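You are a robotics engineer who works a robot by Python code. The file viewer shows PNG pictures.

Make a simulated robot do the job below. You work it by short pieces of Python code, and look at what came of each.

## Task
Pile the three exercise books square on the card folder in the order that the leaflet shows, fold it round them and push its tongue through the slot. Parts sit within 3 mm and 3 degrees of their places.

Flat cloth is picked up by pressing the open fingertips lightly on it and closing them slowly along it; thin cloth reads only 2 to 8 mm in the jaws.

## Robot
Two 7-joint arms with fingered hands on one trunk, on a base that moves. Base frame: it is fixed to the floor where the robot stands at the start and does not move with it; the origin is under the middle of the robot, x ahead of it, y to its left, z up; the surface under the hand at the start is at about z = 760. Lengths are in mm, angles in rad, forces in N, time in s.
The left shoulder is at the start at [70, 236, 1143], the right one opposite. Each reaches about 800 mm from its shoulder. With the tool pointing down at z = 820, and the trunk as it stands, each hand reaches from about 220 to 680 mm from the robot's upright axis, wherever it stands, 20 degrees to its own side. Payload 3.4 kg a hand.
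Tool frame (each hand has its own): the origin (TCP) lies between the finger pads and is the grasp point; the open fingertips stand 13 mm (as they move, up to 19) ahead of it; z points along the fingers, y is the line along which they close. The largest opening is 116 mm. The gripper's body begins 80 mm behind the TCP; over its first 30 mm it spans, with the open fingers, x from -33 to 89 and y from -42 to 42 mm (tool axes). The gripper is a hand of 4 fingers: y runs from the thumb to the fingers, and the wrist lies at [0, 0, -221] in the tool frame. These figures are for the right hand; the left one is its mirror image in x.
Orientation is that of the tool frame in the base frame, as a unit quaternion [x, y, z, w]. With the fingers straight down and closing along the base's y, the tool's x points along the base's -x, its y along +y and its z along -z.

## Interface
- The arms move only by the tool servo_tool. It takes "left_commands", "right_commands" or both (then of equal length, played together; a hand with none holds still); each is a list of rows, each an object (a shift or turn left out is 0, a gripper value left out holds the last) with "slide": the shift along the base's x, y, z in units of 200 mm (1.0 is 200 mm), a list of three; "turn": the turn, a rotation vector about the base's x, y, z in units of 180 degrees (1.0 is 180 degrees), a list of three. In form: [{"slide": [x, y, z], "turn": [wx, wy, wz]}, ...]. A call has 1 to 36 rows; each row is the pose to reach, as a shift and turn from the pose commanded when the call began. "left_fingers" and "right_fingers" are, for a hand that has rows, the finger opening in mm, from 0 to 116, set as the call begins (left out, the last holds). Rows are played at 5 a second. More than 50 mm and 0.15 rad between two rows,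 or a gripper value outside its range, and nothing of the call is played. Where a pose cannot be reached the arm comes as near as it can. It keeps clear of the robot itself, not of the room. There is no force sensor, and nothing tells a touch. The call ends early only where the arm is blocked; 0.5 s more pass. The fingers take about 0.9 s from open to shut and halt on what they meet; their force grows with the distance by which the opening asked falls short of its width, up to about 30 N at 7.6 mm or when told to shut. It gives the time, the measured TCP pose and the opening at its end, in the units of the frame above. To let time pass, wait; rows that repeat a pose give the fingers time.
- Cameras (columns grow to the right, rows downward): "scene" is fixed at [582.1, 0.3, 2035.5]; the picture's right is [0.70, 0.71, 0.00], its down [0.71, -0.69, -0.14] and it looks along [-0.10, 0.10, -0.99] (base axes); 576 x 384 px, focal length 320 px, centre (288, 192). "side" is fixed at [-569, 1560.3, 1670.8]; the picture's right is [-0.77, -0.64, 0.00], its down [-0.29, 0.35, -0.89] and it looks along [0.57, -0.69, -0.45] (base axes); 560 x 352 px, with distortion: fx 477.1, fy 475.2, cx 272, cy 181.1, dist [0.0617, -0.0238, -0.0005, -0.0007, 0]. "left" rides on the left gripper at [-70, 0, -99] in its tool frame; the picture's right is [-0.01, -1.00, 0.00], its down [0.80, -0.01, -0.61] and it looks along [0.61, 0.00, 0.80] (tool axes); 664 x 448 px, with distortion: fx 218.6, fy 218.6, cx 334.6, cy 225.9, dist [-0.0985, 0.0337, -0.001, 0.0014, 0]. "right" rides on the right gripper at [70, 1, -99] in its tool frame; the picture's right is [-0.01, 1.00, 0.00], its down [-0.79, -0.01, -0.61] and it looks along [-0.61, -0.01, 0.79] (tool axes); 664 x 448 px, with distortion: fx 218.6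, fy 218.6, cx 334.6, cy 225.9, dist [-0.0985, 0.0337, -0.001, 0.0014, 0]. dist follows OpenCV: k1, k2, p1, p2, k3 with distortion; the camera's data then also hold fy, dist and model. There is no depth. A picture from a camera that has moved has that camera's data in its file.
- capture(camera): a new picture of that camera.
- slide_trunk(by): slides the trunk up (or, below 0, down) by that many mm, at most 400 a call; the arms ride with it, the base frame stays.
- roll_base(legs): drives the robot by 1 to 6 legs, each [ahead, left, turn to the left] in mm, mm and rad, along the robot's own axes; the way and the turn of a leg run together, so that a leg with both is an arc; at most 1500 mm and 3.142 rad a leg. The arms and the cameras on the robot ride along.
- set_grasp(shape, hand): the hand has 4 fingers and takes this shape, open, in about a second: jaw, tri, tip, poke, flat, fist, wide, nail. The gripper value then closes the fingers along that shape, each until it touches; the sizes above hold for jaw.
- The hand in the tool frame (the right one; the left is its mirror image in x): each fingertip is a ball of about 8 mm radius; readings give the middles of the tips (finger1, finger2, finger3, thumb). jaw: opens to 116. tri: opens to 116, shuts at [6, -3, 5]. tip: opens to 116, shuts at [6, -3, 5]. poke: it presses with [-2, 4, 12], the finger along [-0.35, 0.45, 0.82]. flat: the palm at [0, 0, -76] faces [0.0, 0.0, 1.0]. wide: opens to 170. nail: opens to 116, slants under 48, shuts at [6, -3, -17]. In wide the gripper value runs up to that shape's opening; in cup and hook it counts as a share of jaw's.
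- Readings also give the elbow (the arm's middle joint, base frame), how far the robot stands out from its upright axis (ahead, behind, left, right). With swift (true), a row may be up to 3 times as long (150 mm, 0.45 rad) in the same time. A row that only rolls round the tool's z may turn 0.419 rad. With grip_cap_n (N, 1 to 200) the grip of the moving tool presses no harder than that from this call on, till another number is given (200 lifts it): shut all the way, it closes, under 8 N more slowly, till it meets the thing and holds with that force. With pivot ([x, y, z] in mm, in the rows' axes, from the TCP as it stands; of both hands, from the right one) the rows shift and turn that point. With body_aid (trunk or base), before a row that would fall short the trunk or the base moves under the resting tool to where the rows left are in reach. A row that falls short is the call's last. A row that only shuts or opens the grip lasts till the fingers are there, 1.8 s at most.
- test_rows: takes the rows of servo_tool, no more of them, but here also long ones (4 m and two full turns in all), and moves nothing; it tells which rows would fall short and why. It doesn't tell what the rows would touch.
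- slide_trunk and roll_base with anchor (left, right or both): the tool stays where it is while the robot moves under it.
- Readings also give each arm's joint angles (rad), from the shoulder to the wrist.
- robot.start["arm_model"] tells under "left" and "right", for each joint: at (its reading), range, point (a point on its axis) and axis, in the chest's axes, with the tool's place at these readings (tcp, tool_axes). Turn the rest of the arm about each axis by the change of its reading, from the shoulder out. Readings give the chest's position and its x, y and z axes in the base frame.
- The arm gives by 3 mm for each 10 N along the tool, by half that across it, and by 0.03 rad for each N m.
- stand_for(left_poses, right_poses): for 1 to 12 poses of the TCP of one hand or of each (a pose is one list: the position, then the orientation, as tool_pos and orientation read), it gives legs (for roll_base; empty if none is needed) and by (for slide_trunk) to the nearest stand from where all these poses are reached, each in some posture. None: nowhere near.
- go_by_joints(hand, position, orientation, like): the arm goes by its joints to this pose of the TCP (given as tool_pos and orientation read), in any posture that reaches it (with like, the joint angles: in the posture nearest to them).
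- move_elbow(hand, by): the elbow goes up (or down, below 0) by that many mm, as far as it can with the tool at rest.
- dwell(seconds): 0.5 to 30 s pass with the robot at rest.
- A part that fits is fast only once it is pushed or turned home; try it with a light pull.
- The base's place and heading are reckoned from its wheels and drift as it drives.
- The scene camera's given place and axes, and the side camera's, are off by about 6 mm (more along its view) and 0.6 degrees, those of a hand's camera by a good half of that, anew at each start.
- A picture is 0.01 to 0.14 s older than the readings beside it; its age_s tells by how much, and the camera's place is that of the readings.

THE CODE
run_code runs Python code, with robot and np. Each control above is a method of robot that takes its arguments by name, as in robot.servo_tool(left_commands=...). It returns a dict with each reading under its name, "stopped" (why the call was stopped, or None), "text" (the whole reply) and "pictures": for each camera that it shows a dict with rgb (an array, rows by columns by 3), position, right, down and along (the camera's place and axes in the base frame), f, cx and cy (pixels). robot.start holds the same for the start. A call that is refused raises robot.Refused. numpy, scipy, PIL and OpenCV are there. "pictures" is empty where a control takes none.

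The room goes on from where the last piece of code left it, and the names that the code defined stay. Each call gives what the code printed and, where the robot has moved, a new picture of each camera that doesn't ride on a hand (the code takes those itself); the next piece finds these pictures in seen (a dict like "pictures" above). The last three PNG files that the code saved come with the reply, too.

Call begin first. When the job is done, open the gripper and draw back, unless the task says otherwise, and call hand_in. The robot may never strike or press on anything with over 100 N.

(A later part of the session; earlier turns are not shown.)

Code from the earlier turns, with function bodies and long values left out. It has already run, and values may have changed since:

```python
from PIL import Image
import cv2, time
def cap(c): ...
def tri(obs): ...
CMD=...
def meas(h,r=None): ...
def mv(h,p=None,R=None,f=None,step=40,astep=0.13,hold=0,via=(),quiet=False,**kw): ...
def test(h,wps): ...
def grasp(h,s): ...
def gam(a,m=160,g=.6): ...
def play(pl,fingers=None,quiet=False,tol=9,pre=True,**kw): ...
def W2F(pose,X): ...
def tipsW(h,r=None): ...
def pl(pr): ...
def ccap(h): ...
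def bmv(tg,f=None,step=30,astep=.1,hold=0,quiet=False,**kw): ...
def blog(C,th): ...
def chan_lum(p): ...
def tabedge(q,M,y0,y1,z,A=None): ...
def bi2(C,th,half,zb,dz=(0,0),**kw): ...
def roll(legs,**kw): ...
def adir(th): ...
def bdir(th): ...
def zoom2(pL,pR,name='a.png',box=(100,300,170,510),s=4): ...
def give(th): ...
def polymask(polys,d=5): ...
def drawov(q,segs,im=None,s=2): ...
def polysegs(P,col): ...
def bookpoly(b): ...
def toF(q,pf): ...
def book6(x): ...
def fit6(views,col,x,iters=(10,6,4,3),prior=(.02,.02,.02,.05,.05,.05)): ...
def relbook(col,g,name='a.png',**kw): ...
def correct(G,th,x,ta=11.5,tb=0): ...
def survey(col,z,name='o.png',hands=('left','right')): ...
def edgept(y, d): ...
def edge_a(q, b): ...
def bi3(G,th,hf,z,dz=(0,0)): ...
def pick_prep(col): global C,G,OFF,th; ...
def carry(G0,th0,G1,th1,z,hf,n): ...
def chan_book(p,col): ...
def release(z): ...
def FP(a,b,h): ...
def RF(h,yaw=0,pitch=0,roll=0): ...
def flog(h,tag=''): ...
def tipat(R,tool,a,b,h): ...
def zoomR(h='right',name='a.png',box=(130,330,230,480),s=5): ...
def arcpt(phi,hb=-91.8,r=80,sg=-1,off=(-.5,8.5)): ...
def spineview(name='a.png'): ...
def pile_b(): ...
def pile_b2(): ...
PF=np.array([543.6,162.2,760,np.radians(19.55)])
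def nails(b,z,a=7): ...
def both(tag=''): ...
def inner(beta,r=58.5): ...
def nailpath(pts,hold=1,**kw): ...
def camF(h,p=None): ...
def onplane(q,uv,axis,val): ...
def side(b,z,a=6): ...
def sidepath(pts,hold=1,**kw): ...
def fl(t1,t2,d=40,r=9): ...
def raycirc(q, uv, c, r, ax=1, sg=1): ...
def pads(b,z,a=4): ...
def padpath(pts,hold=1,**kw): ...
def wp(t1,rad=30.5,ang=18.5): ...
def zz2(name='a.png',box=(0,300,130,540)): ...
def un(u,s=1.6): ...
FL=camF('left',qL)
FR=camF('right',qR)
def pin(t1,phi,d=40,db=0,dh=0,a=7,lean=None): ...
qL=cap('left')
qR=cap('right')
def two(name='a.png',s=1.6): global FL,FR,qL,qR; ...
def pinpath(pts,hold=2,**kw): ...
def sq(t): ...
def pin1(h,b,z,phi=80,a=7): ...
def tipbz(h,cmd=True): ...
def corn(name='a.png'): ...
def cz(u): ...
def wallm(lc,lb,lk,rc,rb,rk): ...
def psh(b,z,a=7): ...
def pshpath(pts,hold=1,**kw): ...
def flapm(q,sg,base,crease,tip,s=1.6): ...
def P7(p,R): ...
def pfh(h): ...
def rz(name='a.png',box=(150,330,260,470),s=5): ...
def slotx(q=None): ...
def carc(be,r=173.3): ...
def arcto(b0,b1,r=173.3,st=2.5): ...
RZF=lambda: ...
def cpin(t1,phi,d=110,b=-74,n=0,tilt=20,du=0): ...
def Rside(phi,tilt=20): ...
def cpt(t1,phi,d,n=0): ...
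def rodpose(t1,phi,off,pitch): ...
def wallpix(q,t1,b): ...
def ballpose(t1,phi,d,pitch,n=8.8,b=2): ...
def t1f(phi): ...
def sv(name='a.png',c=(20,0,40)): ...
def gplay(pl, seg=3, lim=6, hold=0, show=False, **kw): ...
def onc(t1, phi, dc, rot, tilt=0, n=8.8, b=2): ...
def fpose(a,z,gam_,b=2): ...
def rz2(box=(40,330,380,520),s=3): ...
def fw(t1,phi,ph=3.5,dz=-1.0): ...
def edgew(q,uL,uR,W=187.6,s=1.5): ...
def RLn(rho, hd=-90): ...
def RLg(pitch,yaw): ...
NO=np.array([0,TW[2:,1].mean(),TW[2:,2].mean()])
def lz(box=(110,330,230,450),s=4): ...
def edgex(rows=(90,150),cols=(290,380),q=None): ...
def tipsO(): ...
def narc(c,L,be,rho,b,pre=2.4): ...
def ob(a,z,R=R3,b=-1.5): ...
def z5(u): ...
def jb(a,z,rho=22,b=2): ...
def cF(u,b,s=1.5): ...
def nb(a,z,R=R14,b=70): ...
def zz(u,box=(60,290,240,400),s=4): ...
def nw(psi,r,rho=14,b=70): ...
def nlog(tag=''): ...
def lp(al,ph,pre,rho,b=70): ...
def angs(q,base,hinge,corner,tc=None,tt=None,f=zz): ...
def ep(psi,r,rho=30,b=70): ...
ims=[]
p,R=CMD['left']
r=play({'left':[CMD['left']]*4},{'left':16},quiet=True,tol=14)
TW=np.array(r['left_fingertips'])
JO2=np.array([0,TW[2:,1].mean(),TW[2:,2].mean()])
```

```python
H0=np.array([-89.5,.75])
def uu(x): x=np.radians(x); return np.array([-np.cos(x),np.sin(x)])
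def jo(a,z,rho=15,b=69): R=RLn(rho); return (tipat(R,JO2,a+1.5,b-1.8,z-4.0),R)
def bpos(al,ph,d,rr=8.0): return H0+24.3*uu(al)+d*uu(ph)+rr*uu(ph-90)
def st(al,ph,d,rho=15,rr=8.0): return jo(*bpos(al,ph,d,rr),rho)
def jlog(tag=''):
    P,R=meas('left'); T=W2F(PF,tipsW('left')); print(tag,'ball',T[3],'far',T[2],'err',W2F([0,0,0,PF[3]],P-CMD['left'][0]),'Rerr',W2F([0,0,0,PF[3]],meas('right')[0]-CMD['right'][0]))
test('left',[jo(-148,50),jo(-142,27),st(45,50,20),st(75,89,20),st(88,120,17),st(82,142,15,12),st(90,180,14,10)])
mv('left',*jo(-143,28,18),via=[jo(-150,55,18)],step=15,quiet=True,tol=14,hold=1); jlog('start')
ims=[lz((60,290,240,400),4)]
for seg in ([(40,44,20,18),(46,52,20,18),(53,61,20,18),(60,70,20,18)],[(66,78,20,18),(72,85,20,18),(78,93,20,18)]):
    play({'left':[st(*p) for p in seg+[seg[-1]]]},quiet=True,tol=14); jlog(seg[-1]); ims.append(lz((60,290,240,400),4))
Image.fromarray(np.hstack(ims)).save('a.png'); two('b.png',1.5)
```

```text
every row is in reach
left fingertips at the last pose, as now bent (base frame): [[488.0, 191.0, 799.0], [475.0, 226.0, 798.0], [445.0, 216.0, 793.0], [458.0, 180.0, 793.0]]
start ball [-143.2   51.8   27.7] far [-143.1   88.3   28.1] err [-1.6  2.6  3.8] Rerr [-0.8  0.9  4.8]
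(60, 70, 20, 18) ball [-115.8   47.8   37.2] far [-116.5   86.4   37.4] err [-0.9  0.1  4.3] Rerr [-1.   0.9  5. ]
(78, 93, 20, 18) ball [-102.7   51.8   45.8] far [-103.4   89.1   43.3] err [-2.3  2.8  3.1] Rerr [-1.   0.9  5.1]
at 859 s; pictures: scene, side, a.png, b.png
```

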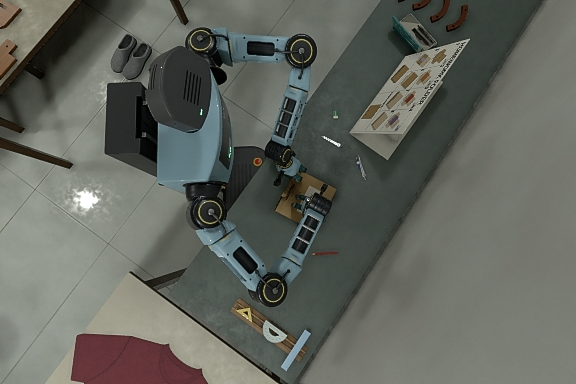

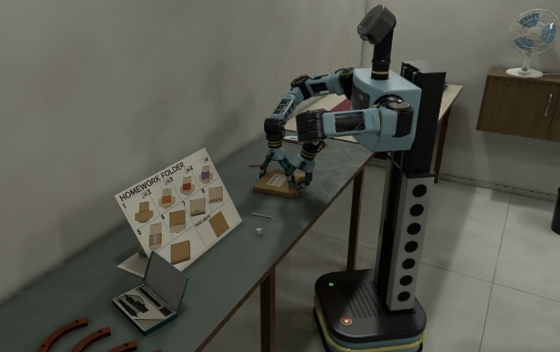

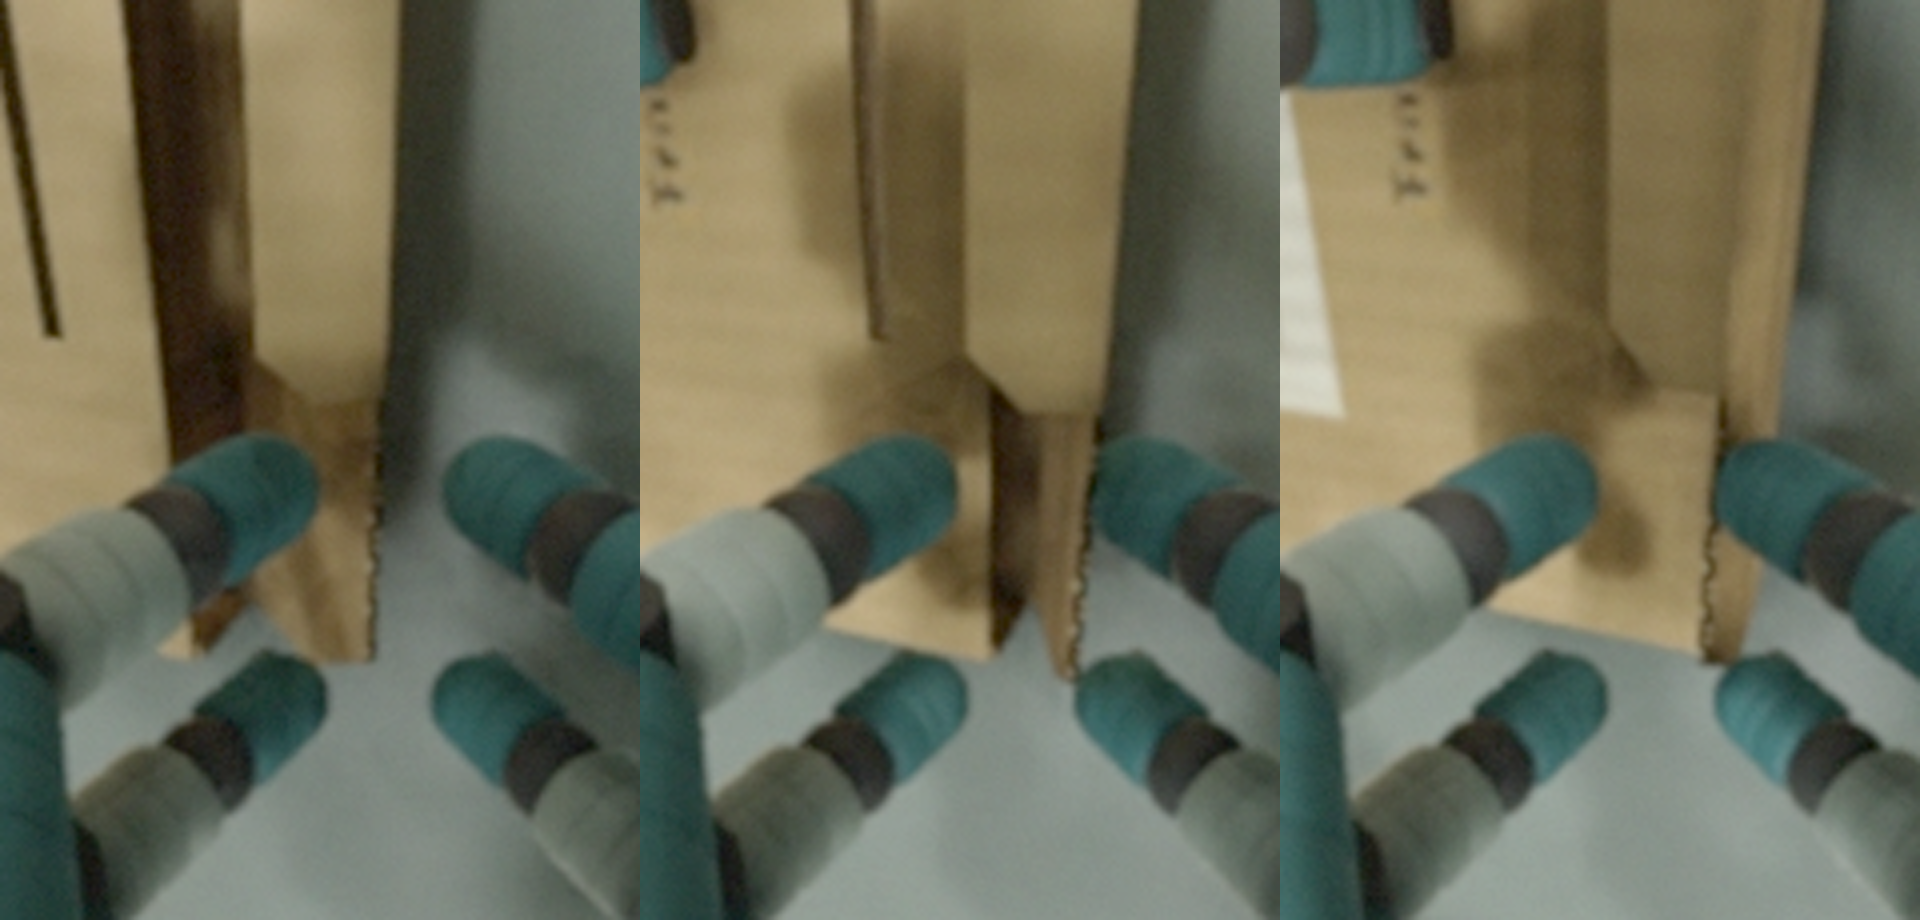

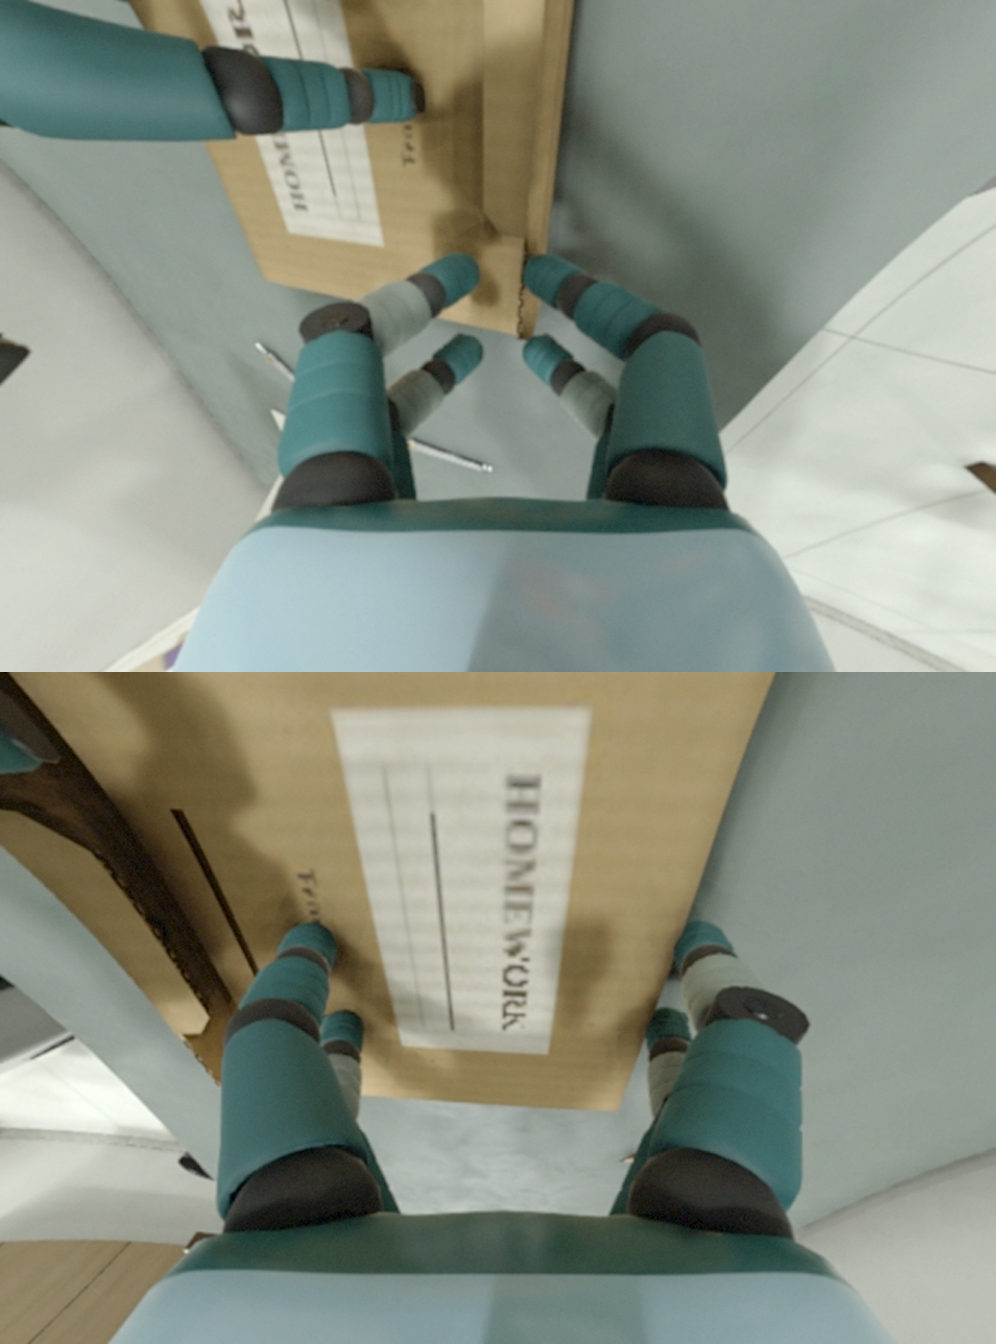

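```python
ims=[]
def rzz(box=(40,290,0,190),s=4): return cv2.resize(gam(cap('right')['rgb'],120)[box[0]:box[1],box[2]:box[3]],None,fx=s,fy=s,interpolation=cv2.INTER_CUBIC)
for seg in ([(82,99,19,17),(84,104,18,16)],[(85,110,17.5,15),(85,116,17,14)]):
    play({'left':[st(*p) for p in seg+[seg[-1]]]},quiet=True,tol=14); jlog(seg[-1])
two('b.png',1.5)
Image.fromarray(np.hstack([lz((40,290,240,400),4),rzz()])).save('a.png'); sv('c.png',(-80,60,30))
```

```text
(84, 104, 18, 16) ball [-96.6  49.5  44.9] far [-97.5  87.5  44.1] err [-2.5  1.1  4.5] Rerr [-0.4  0.4  5.3]
(85, 116, 17, 14) ball [-93.   49.1  43.8] far [-92.8  86.7  43.6] err [-2.9  0.7  3.7] Rerr [-0.3  0.4  5.3]
at 861 s; pictures: scene, side, b.png, a.png, c.png
```

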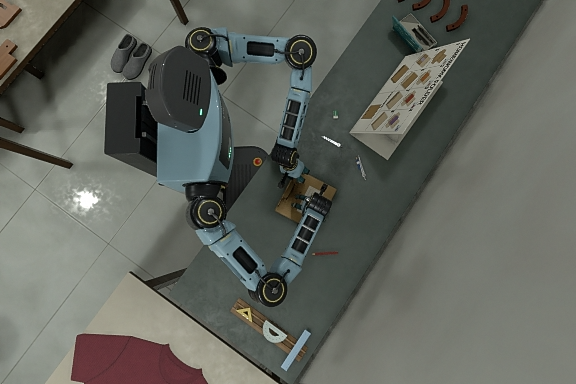

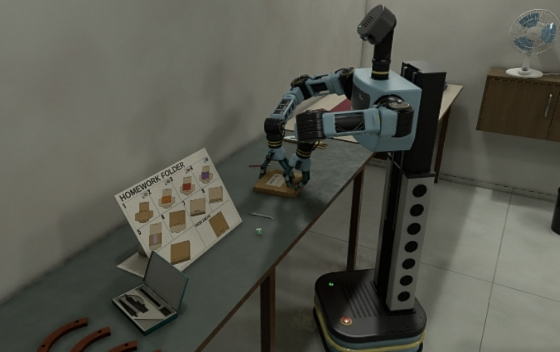

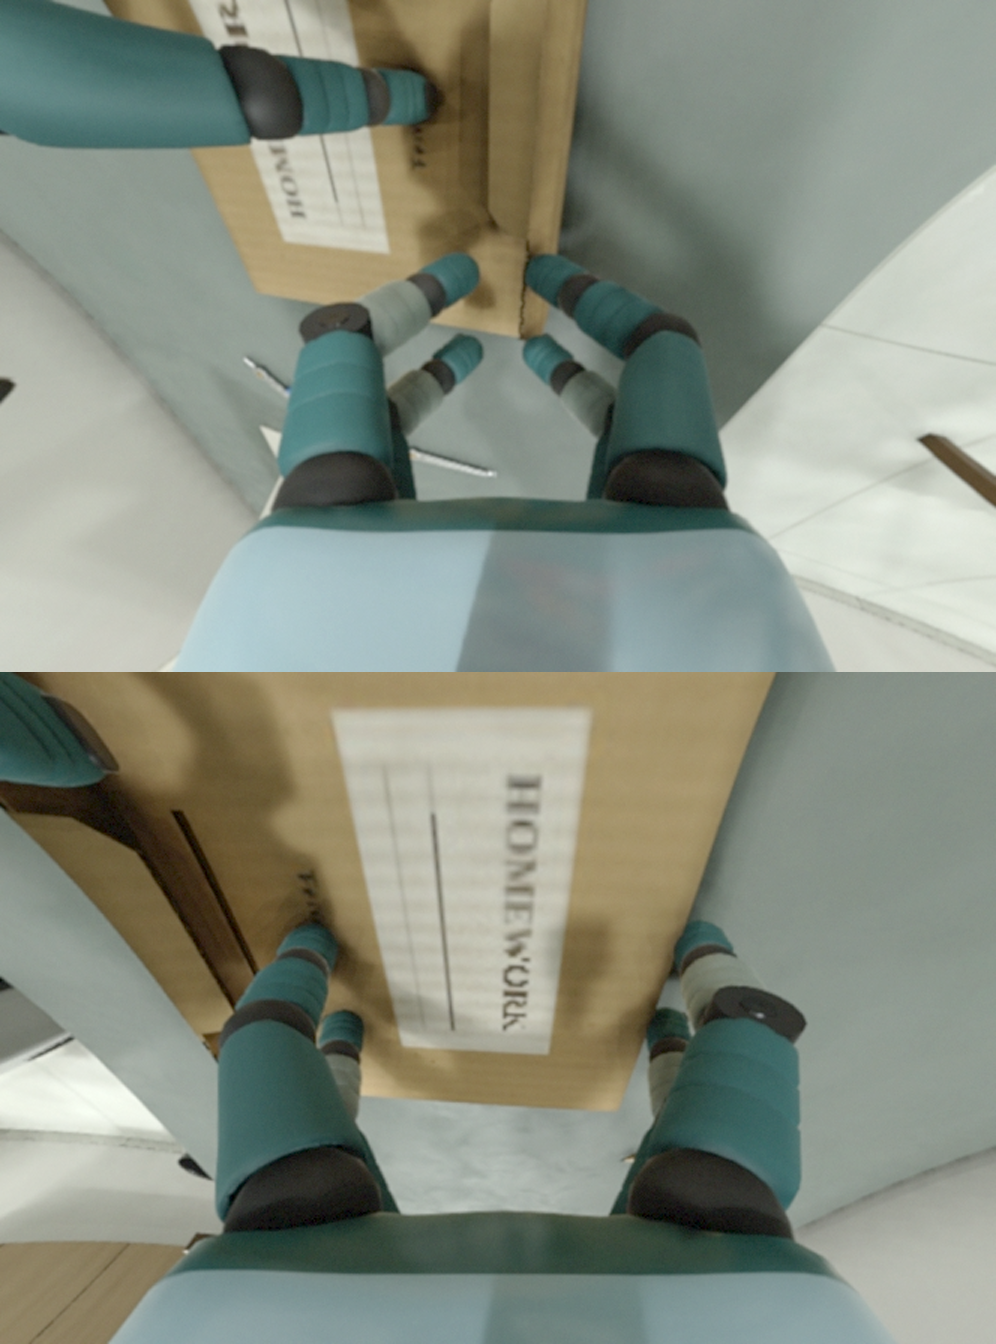

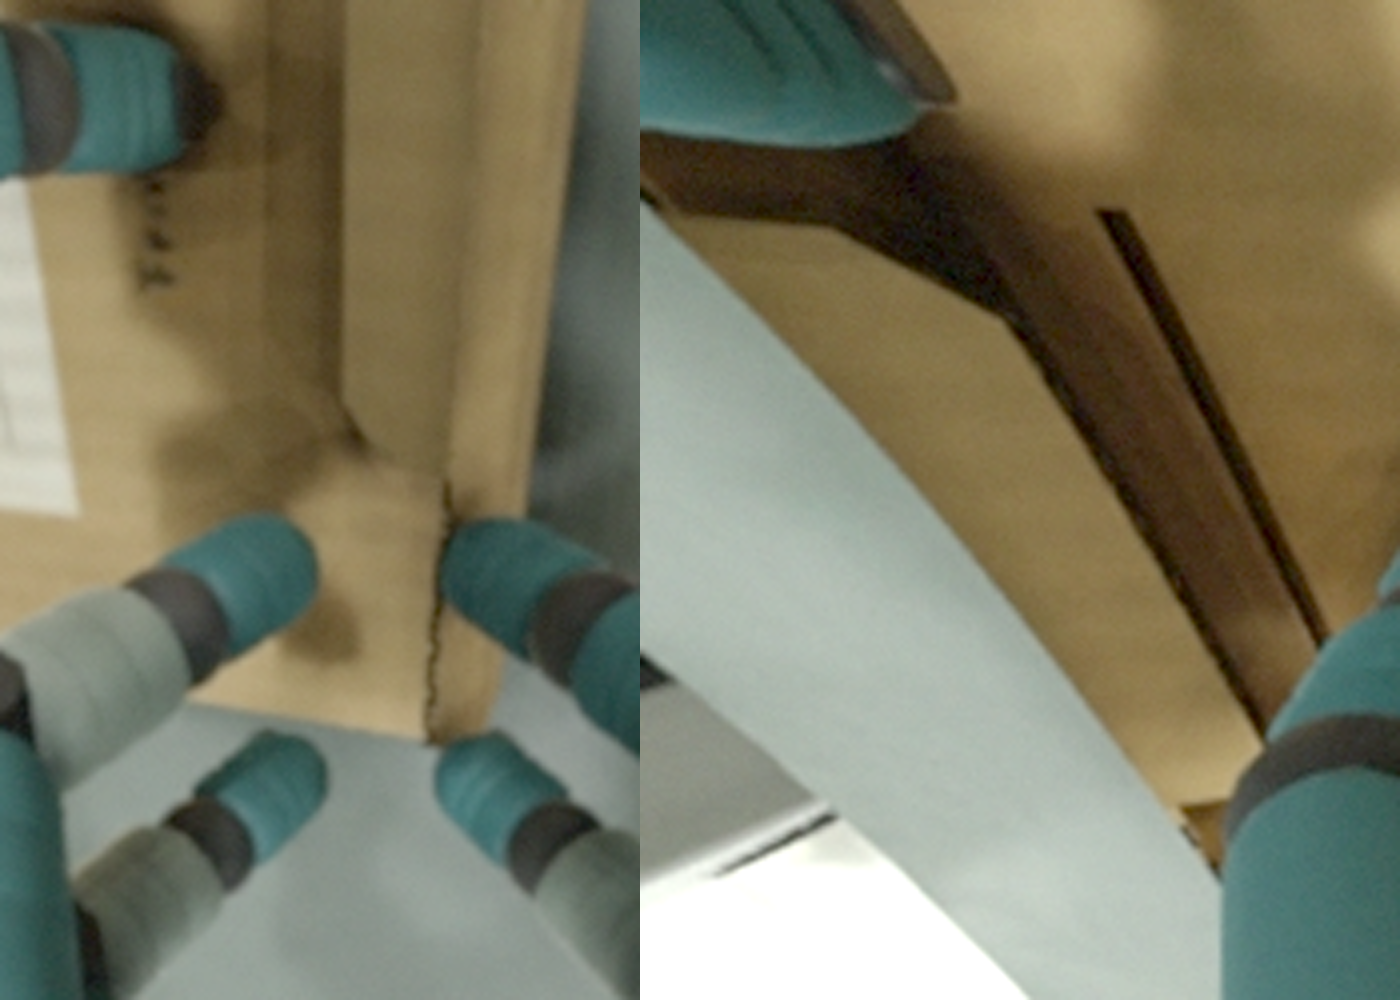

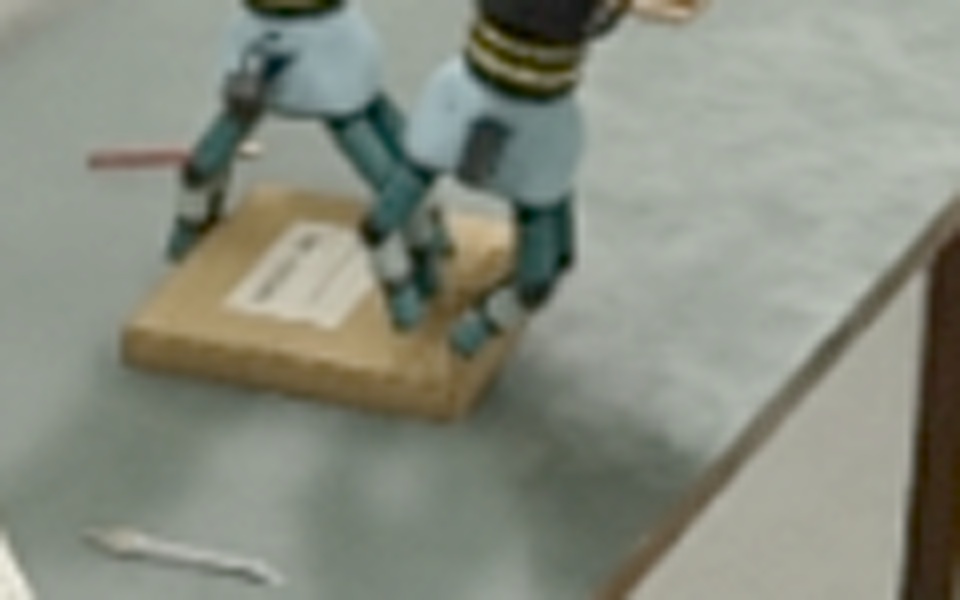

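```python
BL=(40,290,240,400); BR=(40,290,0,190)
def zl(u): return zz(u,BL)
def zr(u): return zz((u[0]-640,u[1]),BR)
def tmeas(tipL,tipR,crL,crR):
    U,e1=tri([(FL,[zl(tipL)]),(FR,[zr(tipR)])]); T,e2=tri([(FL,[zl(crL)]),(FR,[zr(crR)])])
    print('tip',U,e1,'crease',T,e2,'dir %.0f len %.1f'%(np.degrees(np.arctan2(U[2]-T[2],T[0]-U[0]))%360,np.linalg.norm((U-T)[[0,2]])))
tmeas((345,400),(1005,318),(445,478),(665,212))
print('slot by right cam',onplane(FR,[zr(u) for u in [(1097,210),(1126,210),(1320,640)]],2,24))
print('hinge end',onplane(FL,[zl((487,735))],1,95),'corner',onplane(FL,[zl((430,742))],1,79))
print(FL['position'],FR['position'])
```

```text
tip [-70.8  29.6  40.9] [1.3, 1.3] crease [-85.6  36.8  46.5] [1.4, 1.4] dir 201 len 15.8
slot by right cam [[-71.6  36.5  24. ]
 [-68.3  36.5  24. ]
 [-71.9 -18.1  24. ]]
hinge end [[-92.   95.   22.4]] corner [[-85.8  79.   48.3]]
[-104.3   -1.1  154.3] [ 33.1  41.5 125. ]
at 861 s; pictures: none, as the robot has not moved
```

```python
def look(n='a.png'):
    two('b.png',1.5); g=lambda q,B,m: cv2.resize(gam(q['rgb'],m)[B[0]:B[1],B[2]:B[3]],None,fx=4,fy=4,interpolation=cv2.INTER_CUBIC)
    Image.fromarray(np.hstack([g(qL,BL,160),g(qR,BR,120)])).save(n)
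for seg in ([(86,117,20,14,7.7),(86,120,22,14,7.5),(86,124,23.5,13,7.2)],[(86,128,24.5,12,7),(86,132,25,11,6.8)]):
    play({'left':[st(*p) for p in seg+[seg[-1]]]},quiet=True,tol=14); jlog(seg[-1])
look(); sv('c.png',(-80,60,30))
```

```text
(86, 124, 23.5, 13, 7.2) ball [-88.4  50.3  48. ] far [-86.3  89.4  49.8] err [-3.4  2.2  3.9] Rerr [0.1 0.4 5.4]
(86, 132, 25, 11, 6.8) ball [-82.4  50.9  51.5] far [-82.9  88.9  51.6] err [-4.6  1.7  6.2] Rerr [-0.   0.4  5.3]
at 864 s; pictures: scene, side, b.png, a.png, c.png
```

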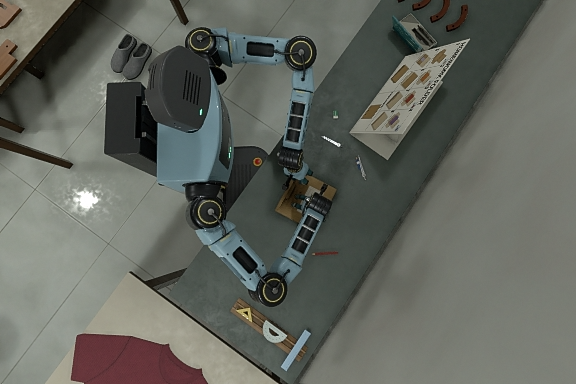

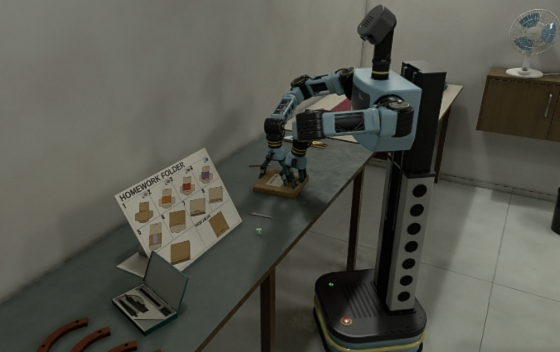

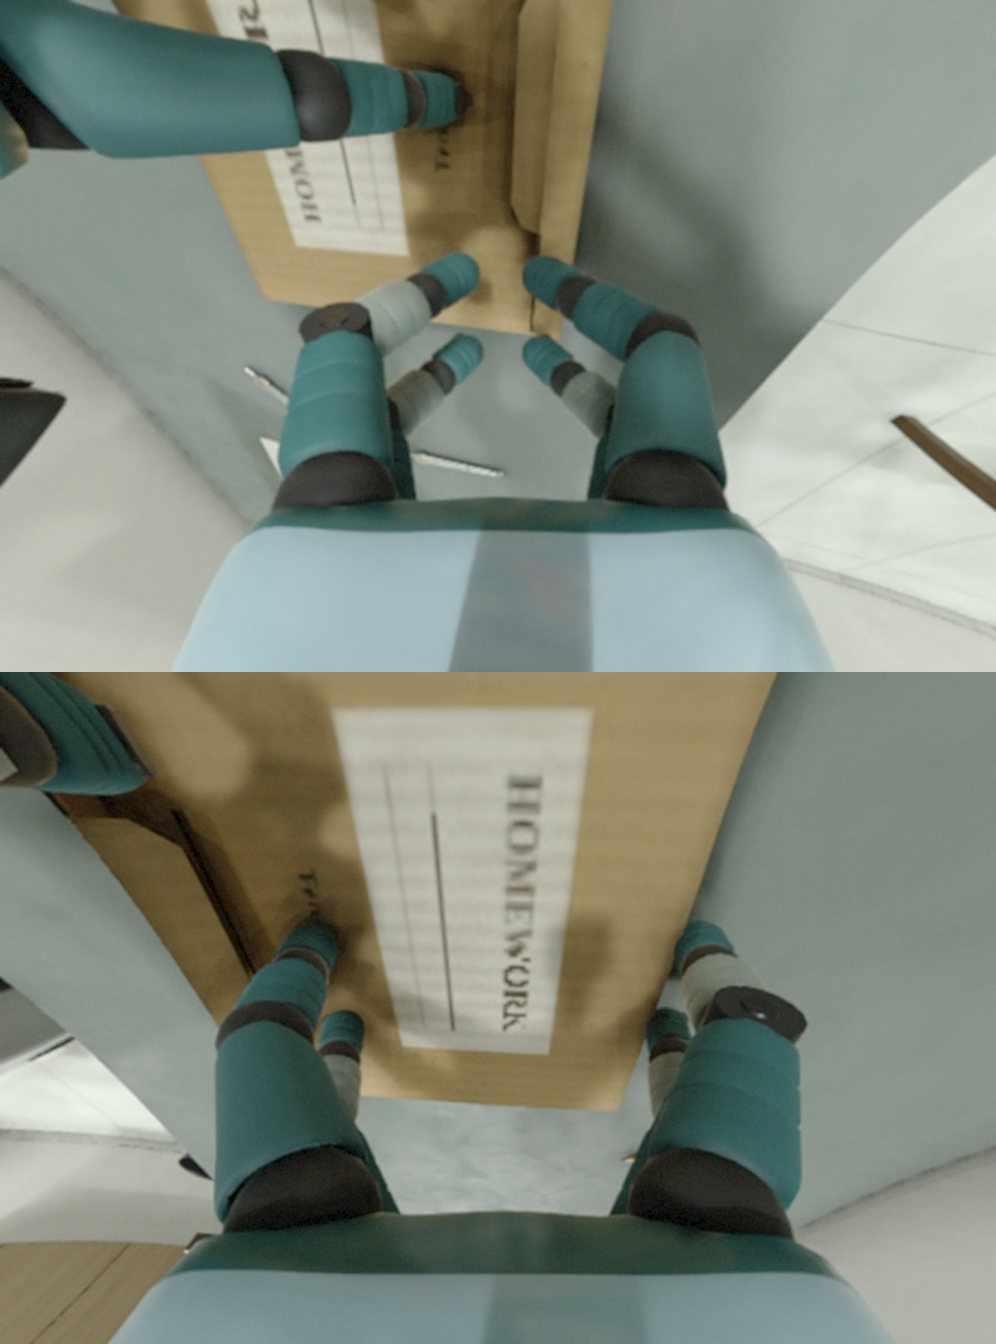

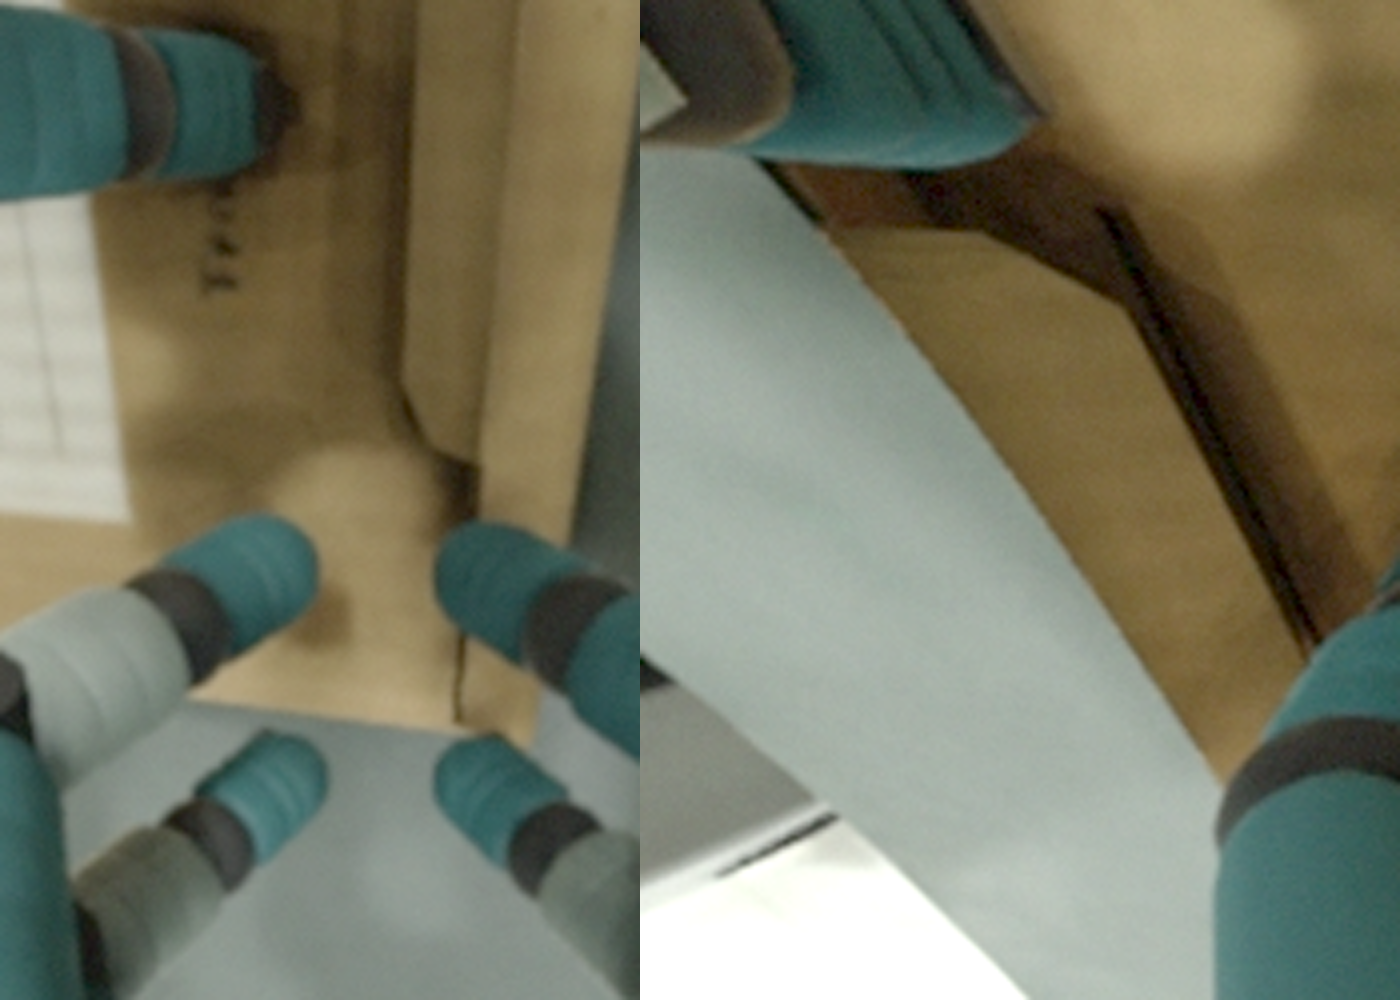

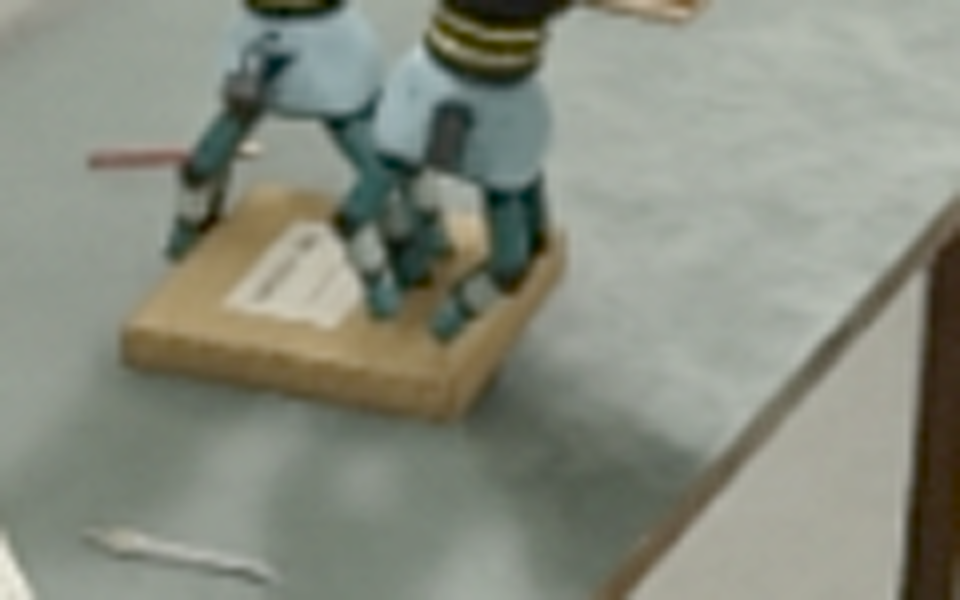

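```python
tmeas((405,385),(1125,305),(478,465),(828,230))
print('slot by right cam',onplane(FR,[zr(u) for u in [(1097,210),(1126,210)]],2,24))
print('hinge end',onplane(FL,[zl((535,748))],1,95),'corner',onplane(FL,[zl((460,720))],1,79))
print(FL['position'],FR['position'])
```

```text
tip [-66.3  29.2  31.9] [0.9, 0.9] crease [-78.2  36.1  42.8] [1.1, 1.1] dir 223 len 16.2
slot by right cam [[-71.1  36.5  24. ]
 [-67.8  36.5  24. ]]
hinge end [[-91.   95.   26.2]] corner [[-78.2  79.   42.7]]
[-88.   -2.1 158.3] [ 33.3  41.5 124.8]
at 864 s; pictures: none, as the robot has not moved
```

```python
B0=bpos(86,132,25,6.8); print(B0)
def dn(da,dz,rho=11,n=1): 
    return [jo(B0[0]+da,B0[1]+dz,rho)]*n
play({'left':dn(-.7,-1.5)+dn(-1.5,-3.2,n=2)},quiet=True,tol=14); jlog()
look()
```

```text
[-79.5  48.1]
 ball [-79.   47.9  49.1] far [-81.3  87.6  48.6] err [-1.5  0.5  6.5] Rerr [0.2 0.4 5.4]
at 865 s; pictures: scene, side, b.png, a.png
```

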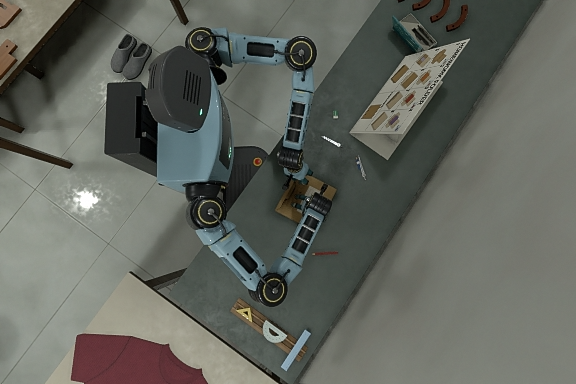

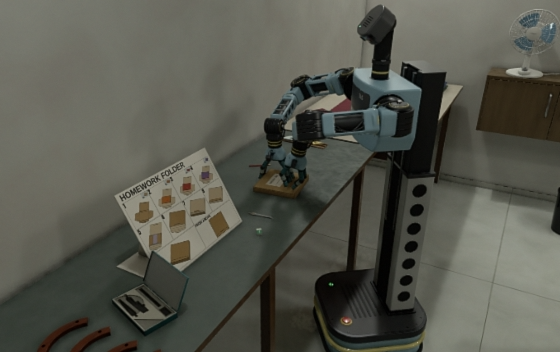

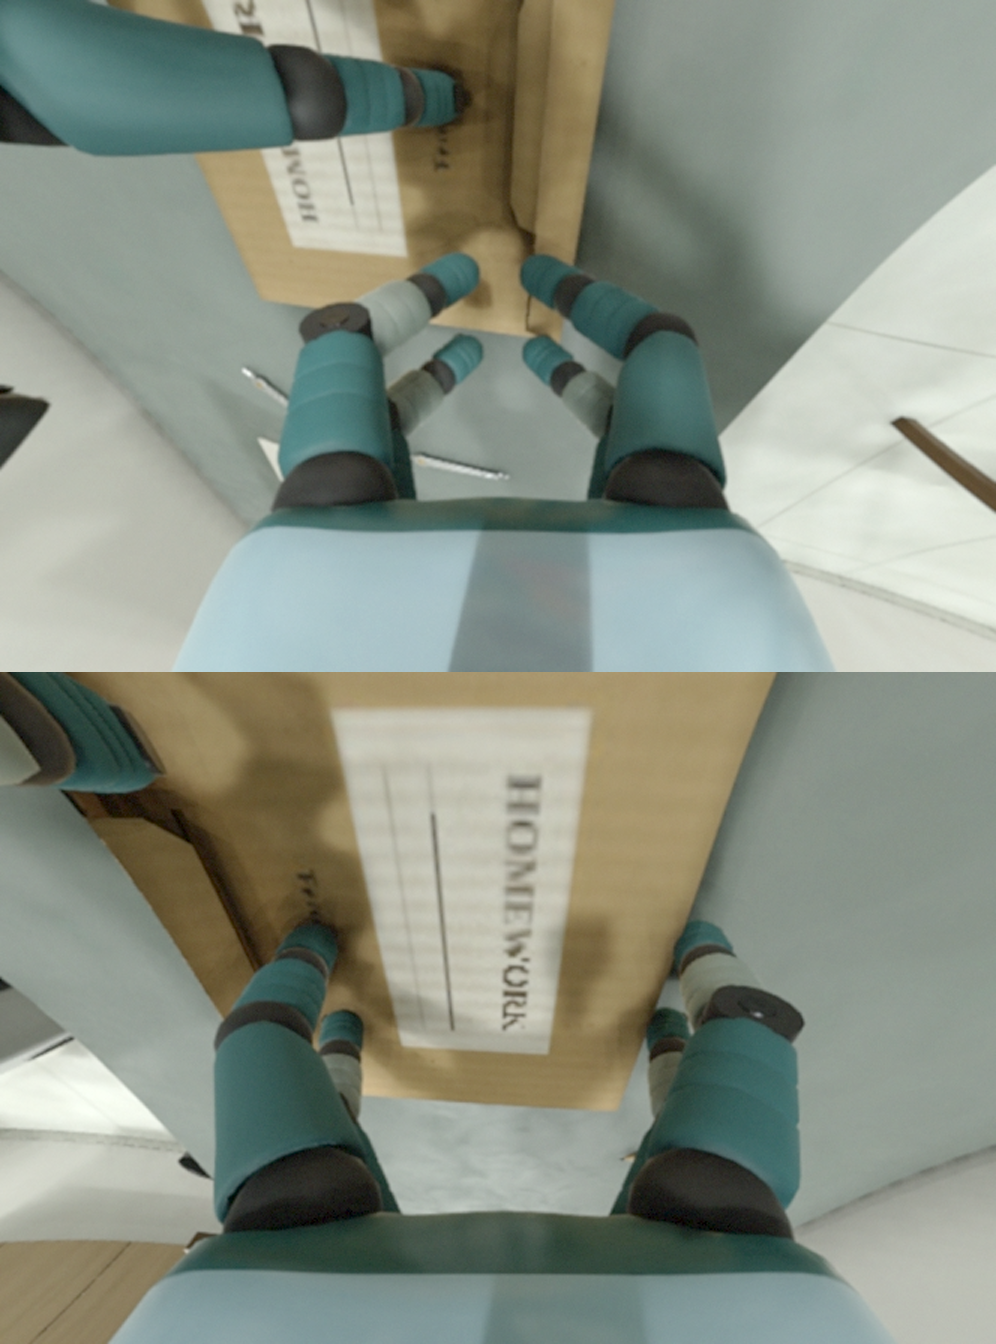

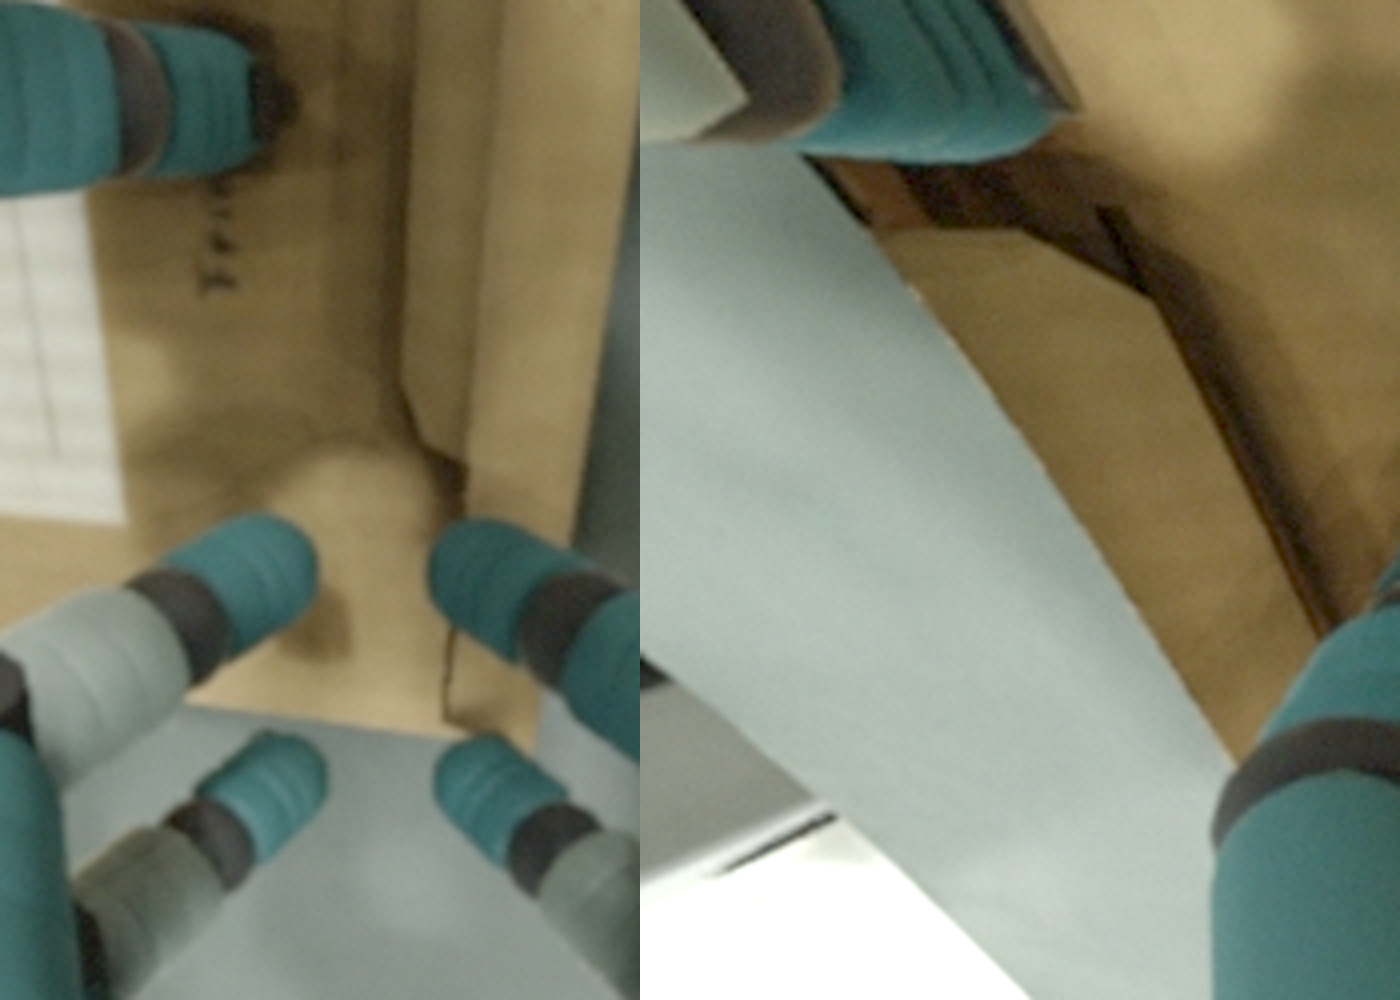

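```python
tmeas((403,383),(1155,298),(466,463),(875,230))
play({'left':dn(-3,-3.2)+dn(-4.5,-3.2,n=2)},quiet=True,tol=14); jlog()
look()
```

```text
tip [-64.8  29.4  28.1] [0.5, 0.5] crease [-75.7  36.3  40.4] [0.6, 0.6] dir 228 len 16.5
 ball [-84.7  49.3  44.8] far [-84.6  88.9  45.9] err [-1.9  1.7  3.7] Rerr [0.  0.3 5.3]
at 866 s; pictures: scene, side, b.png, a.png
```

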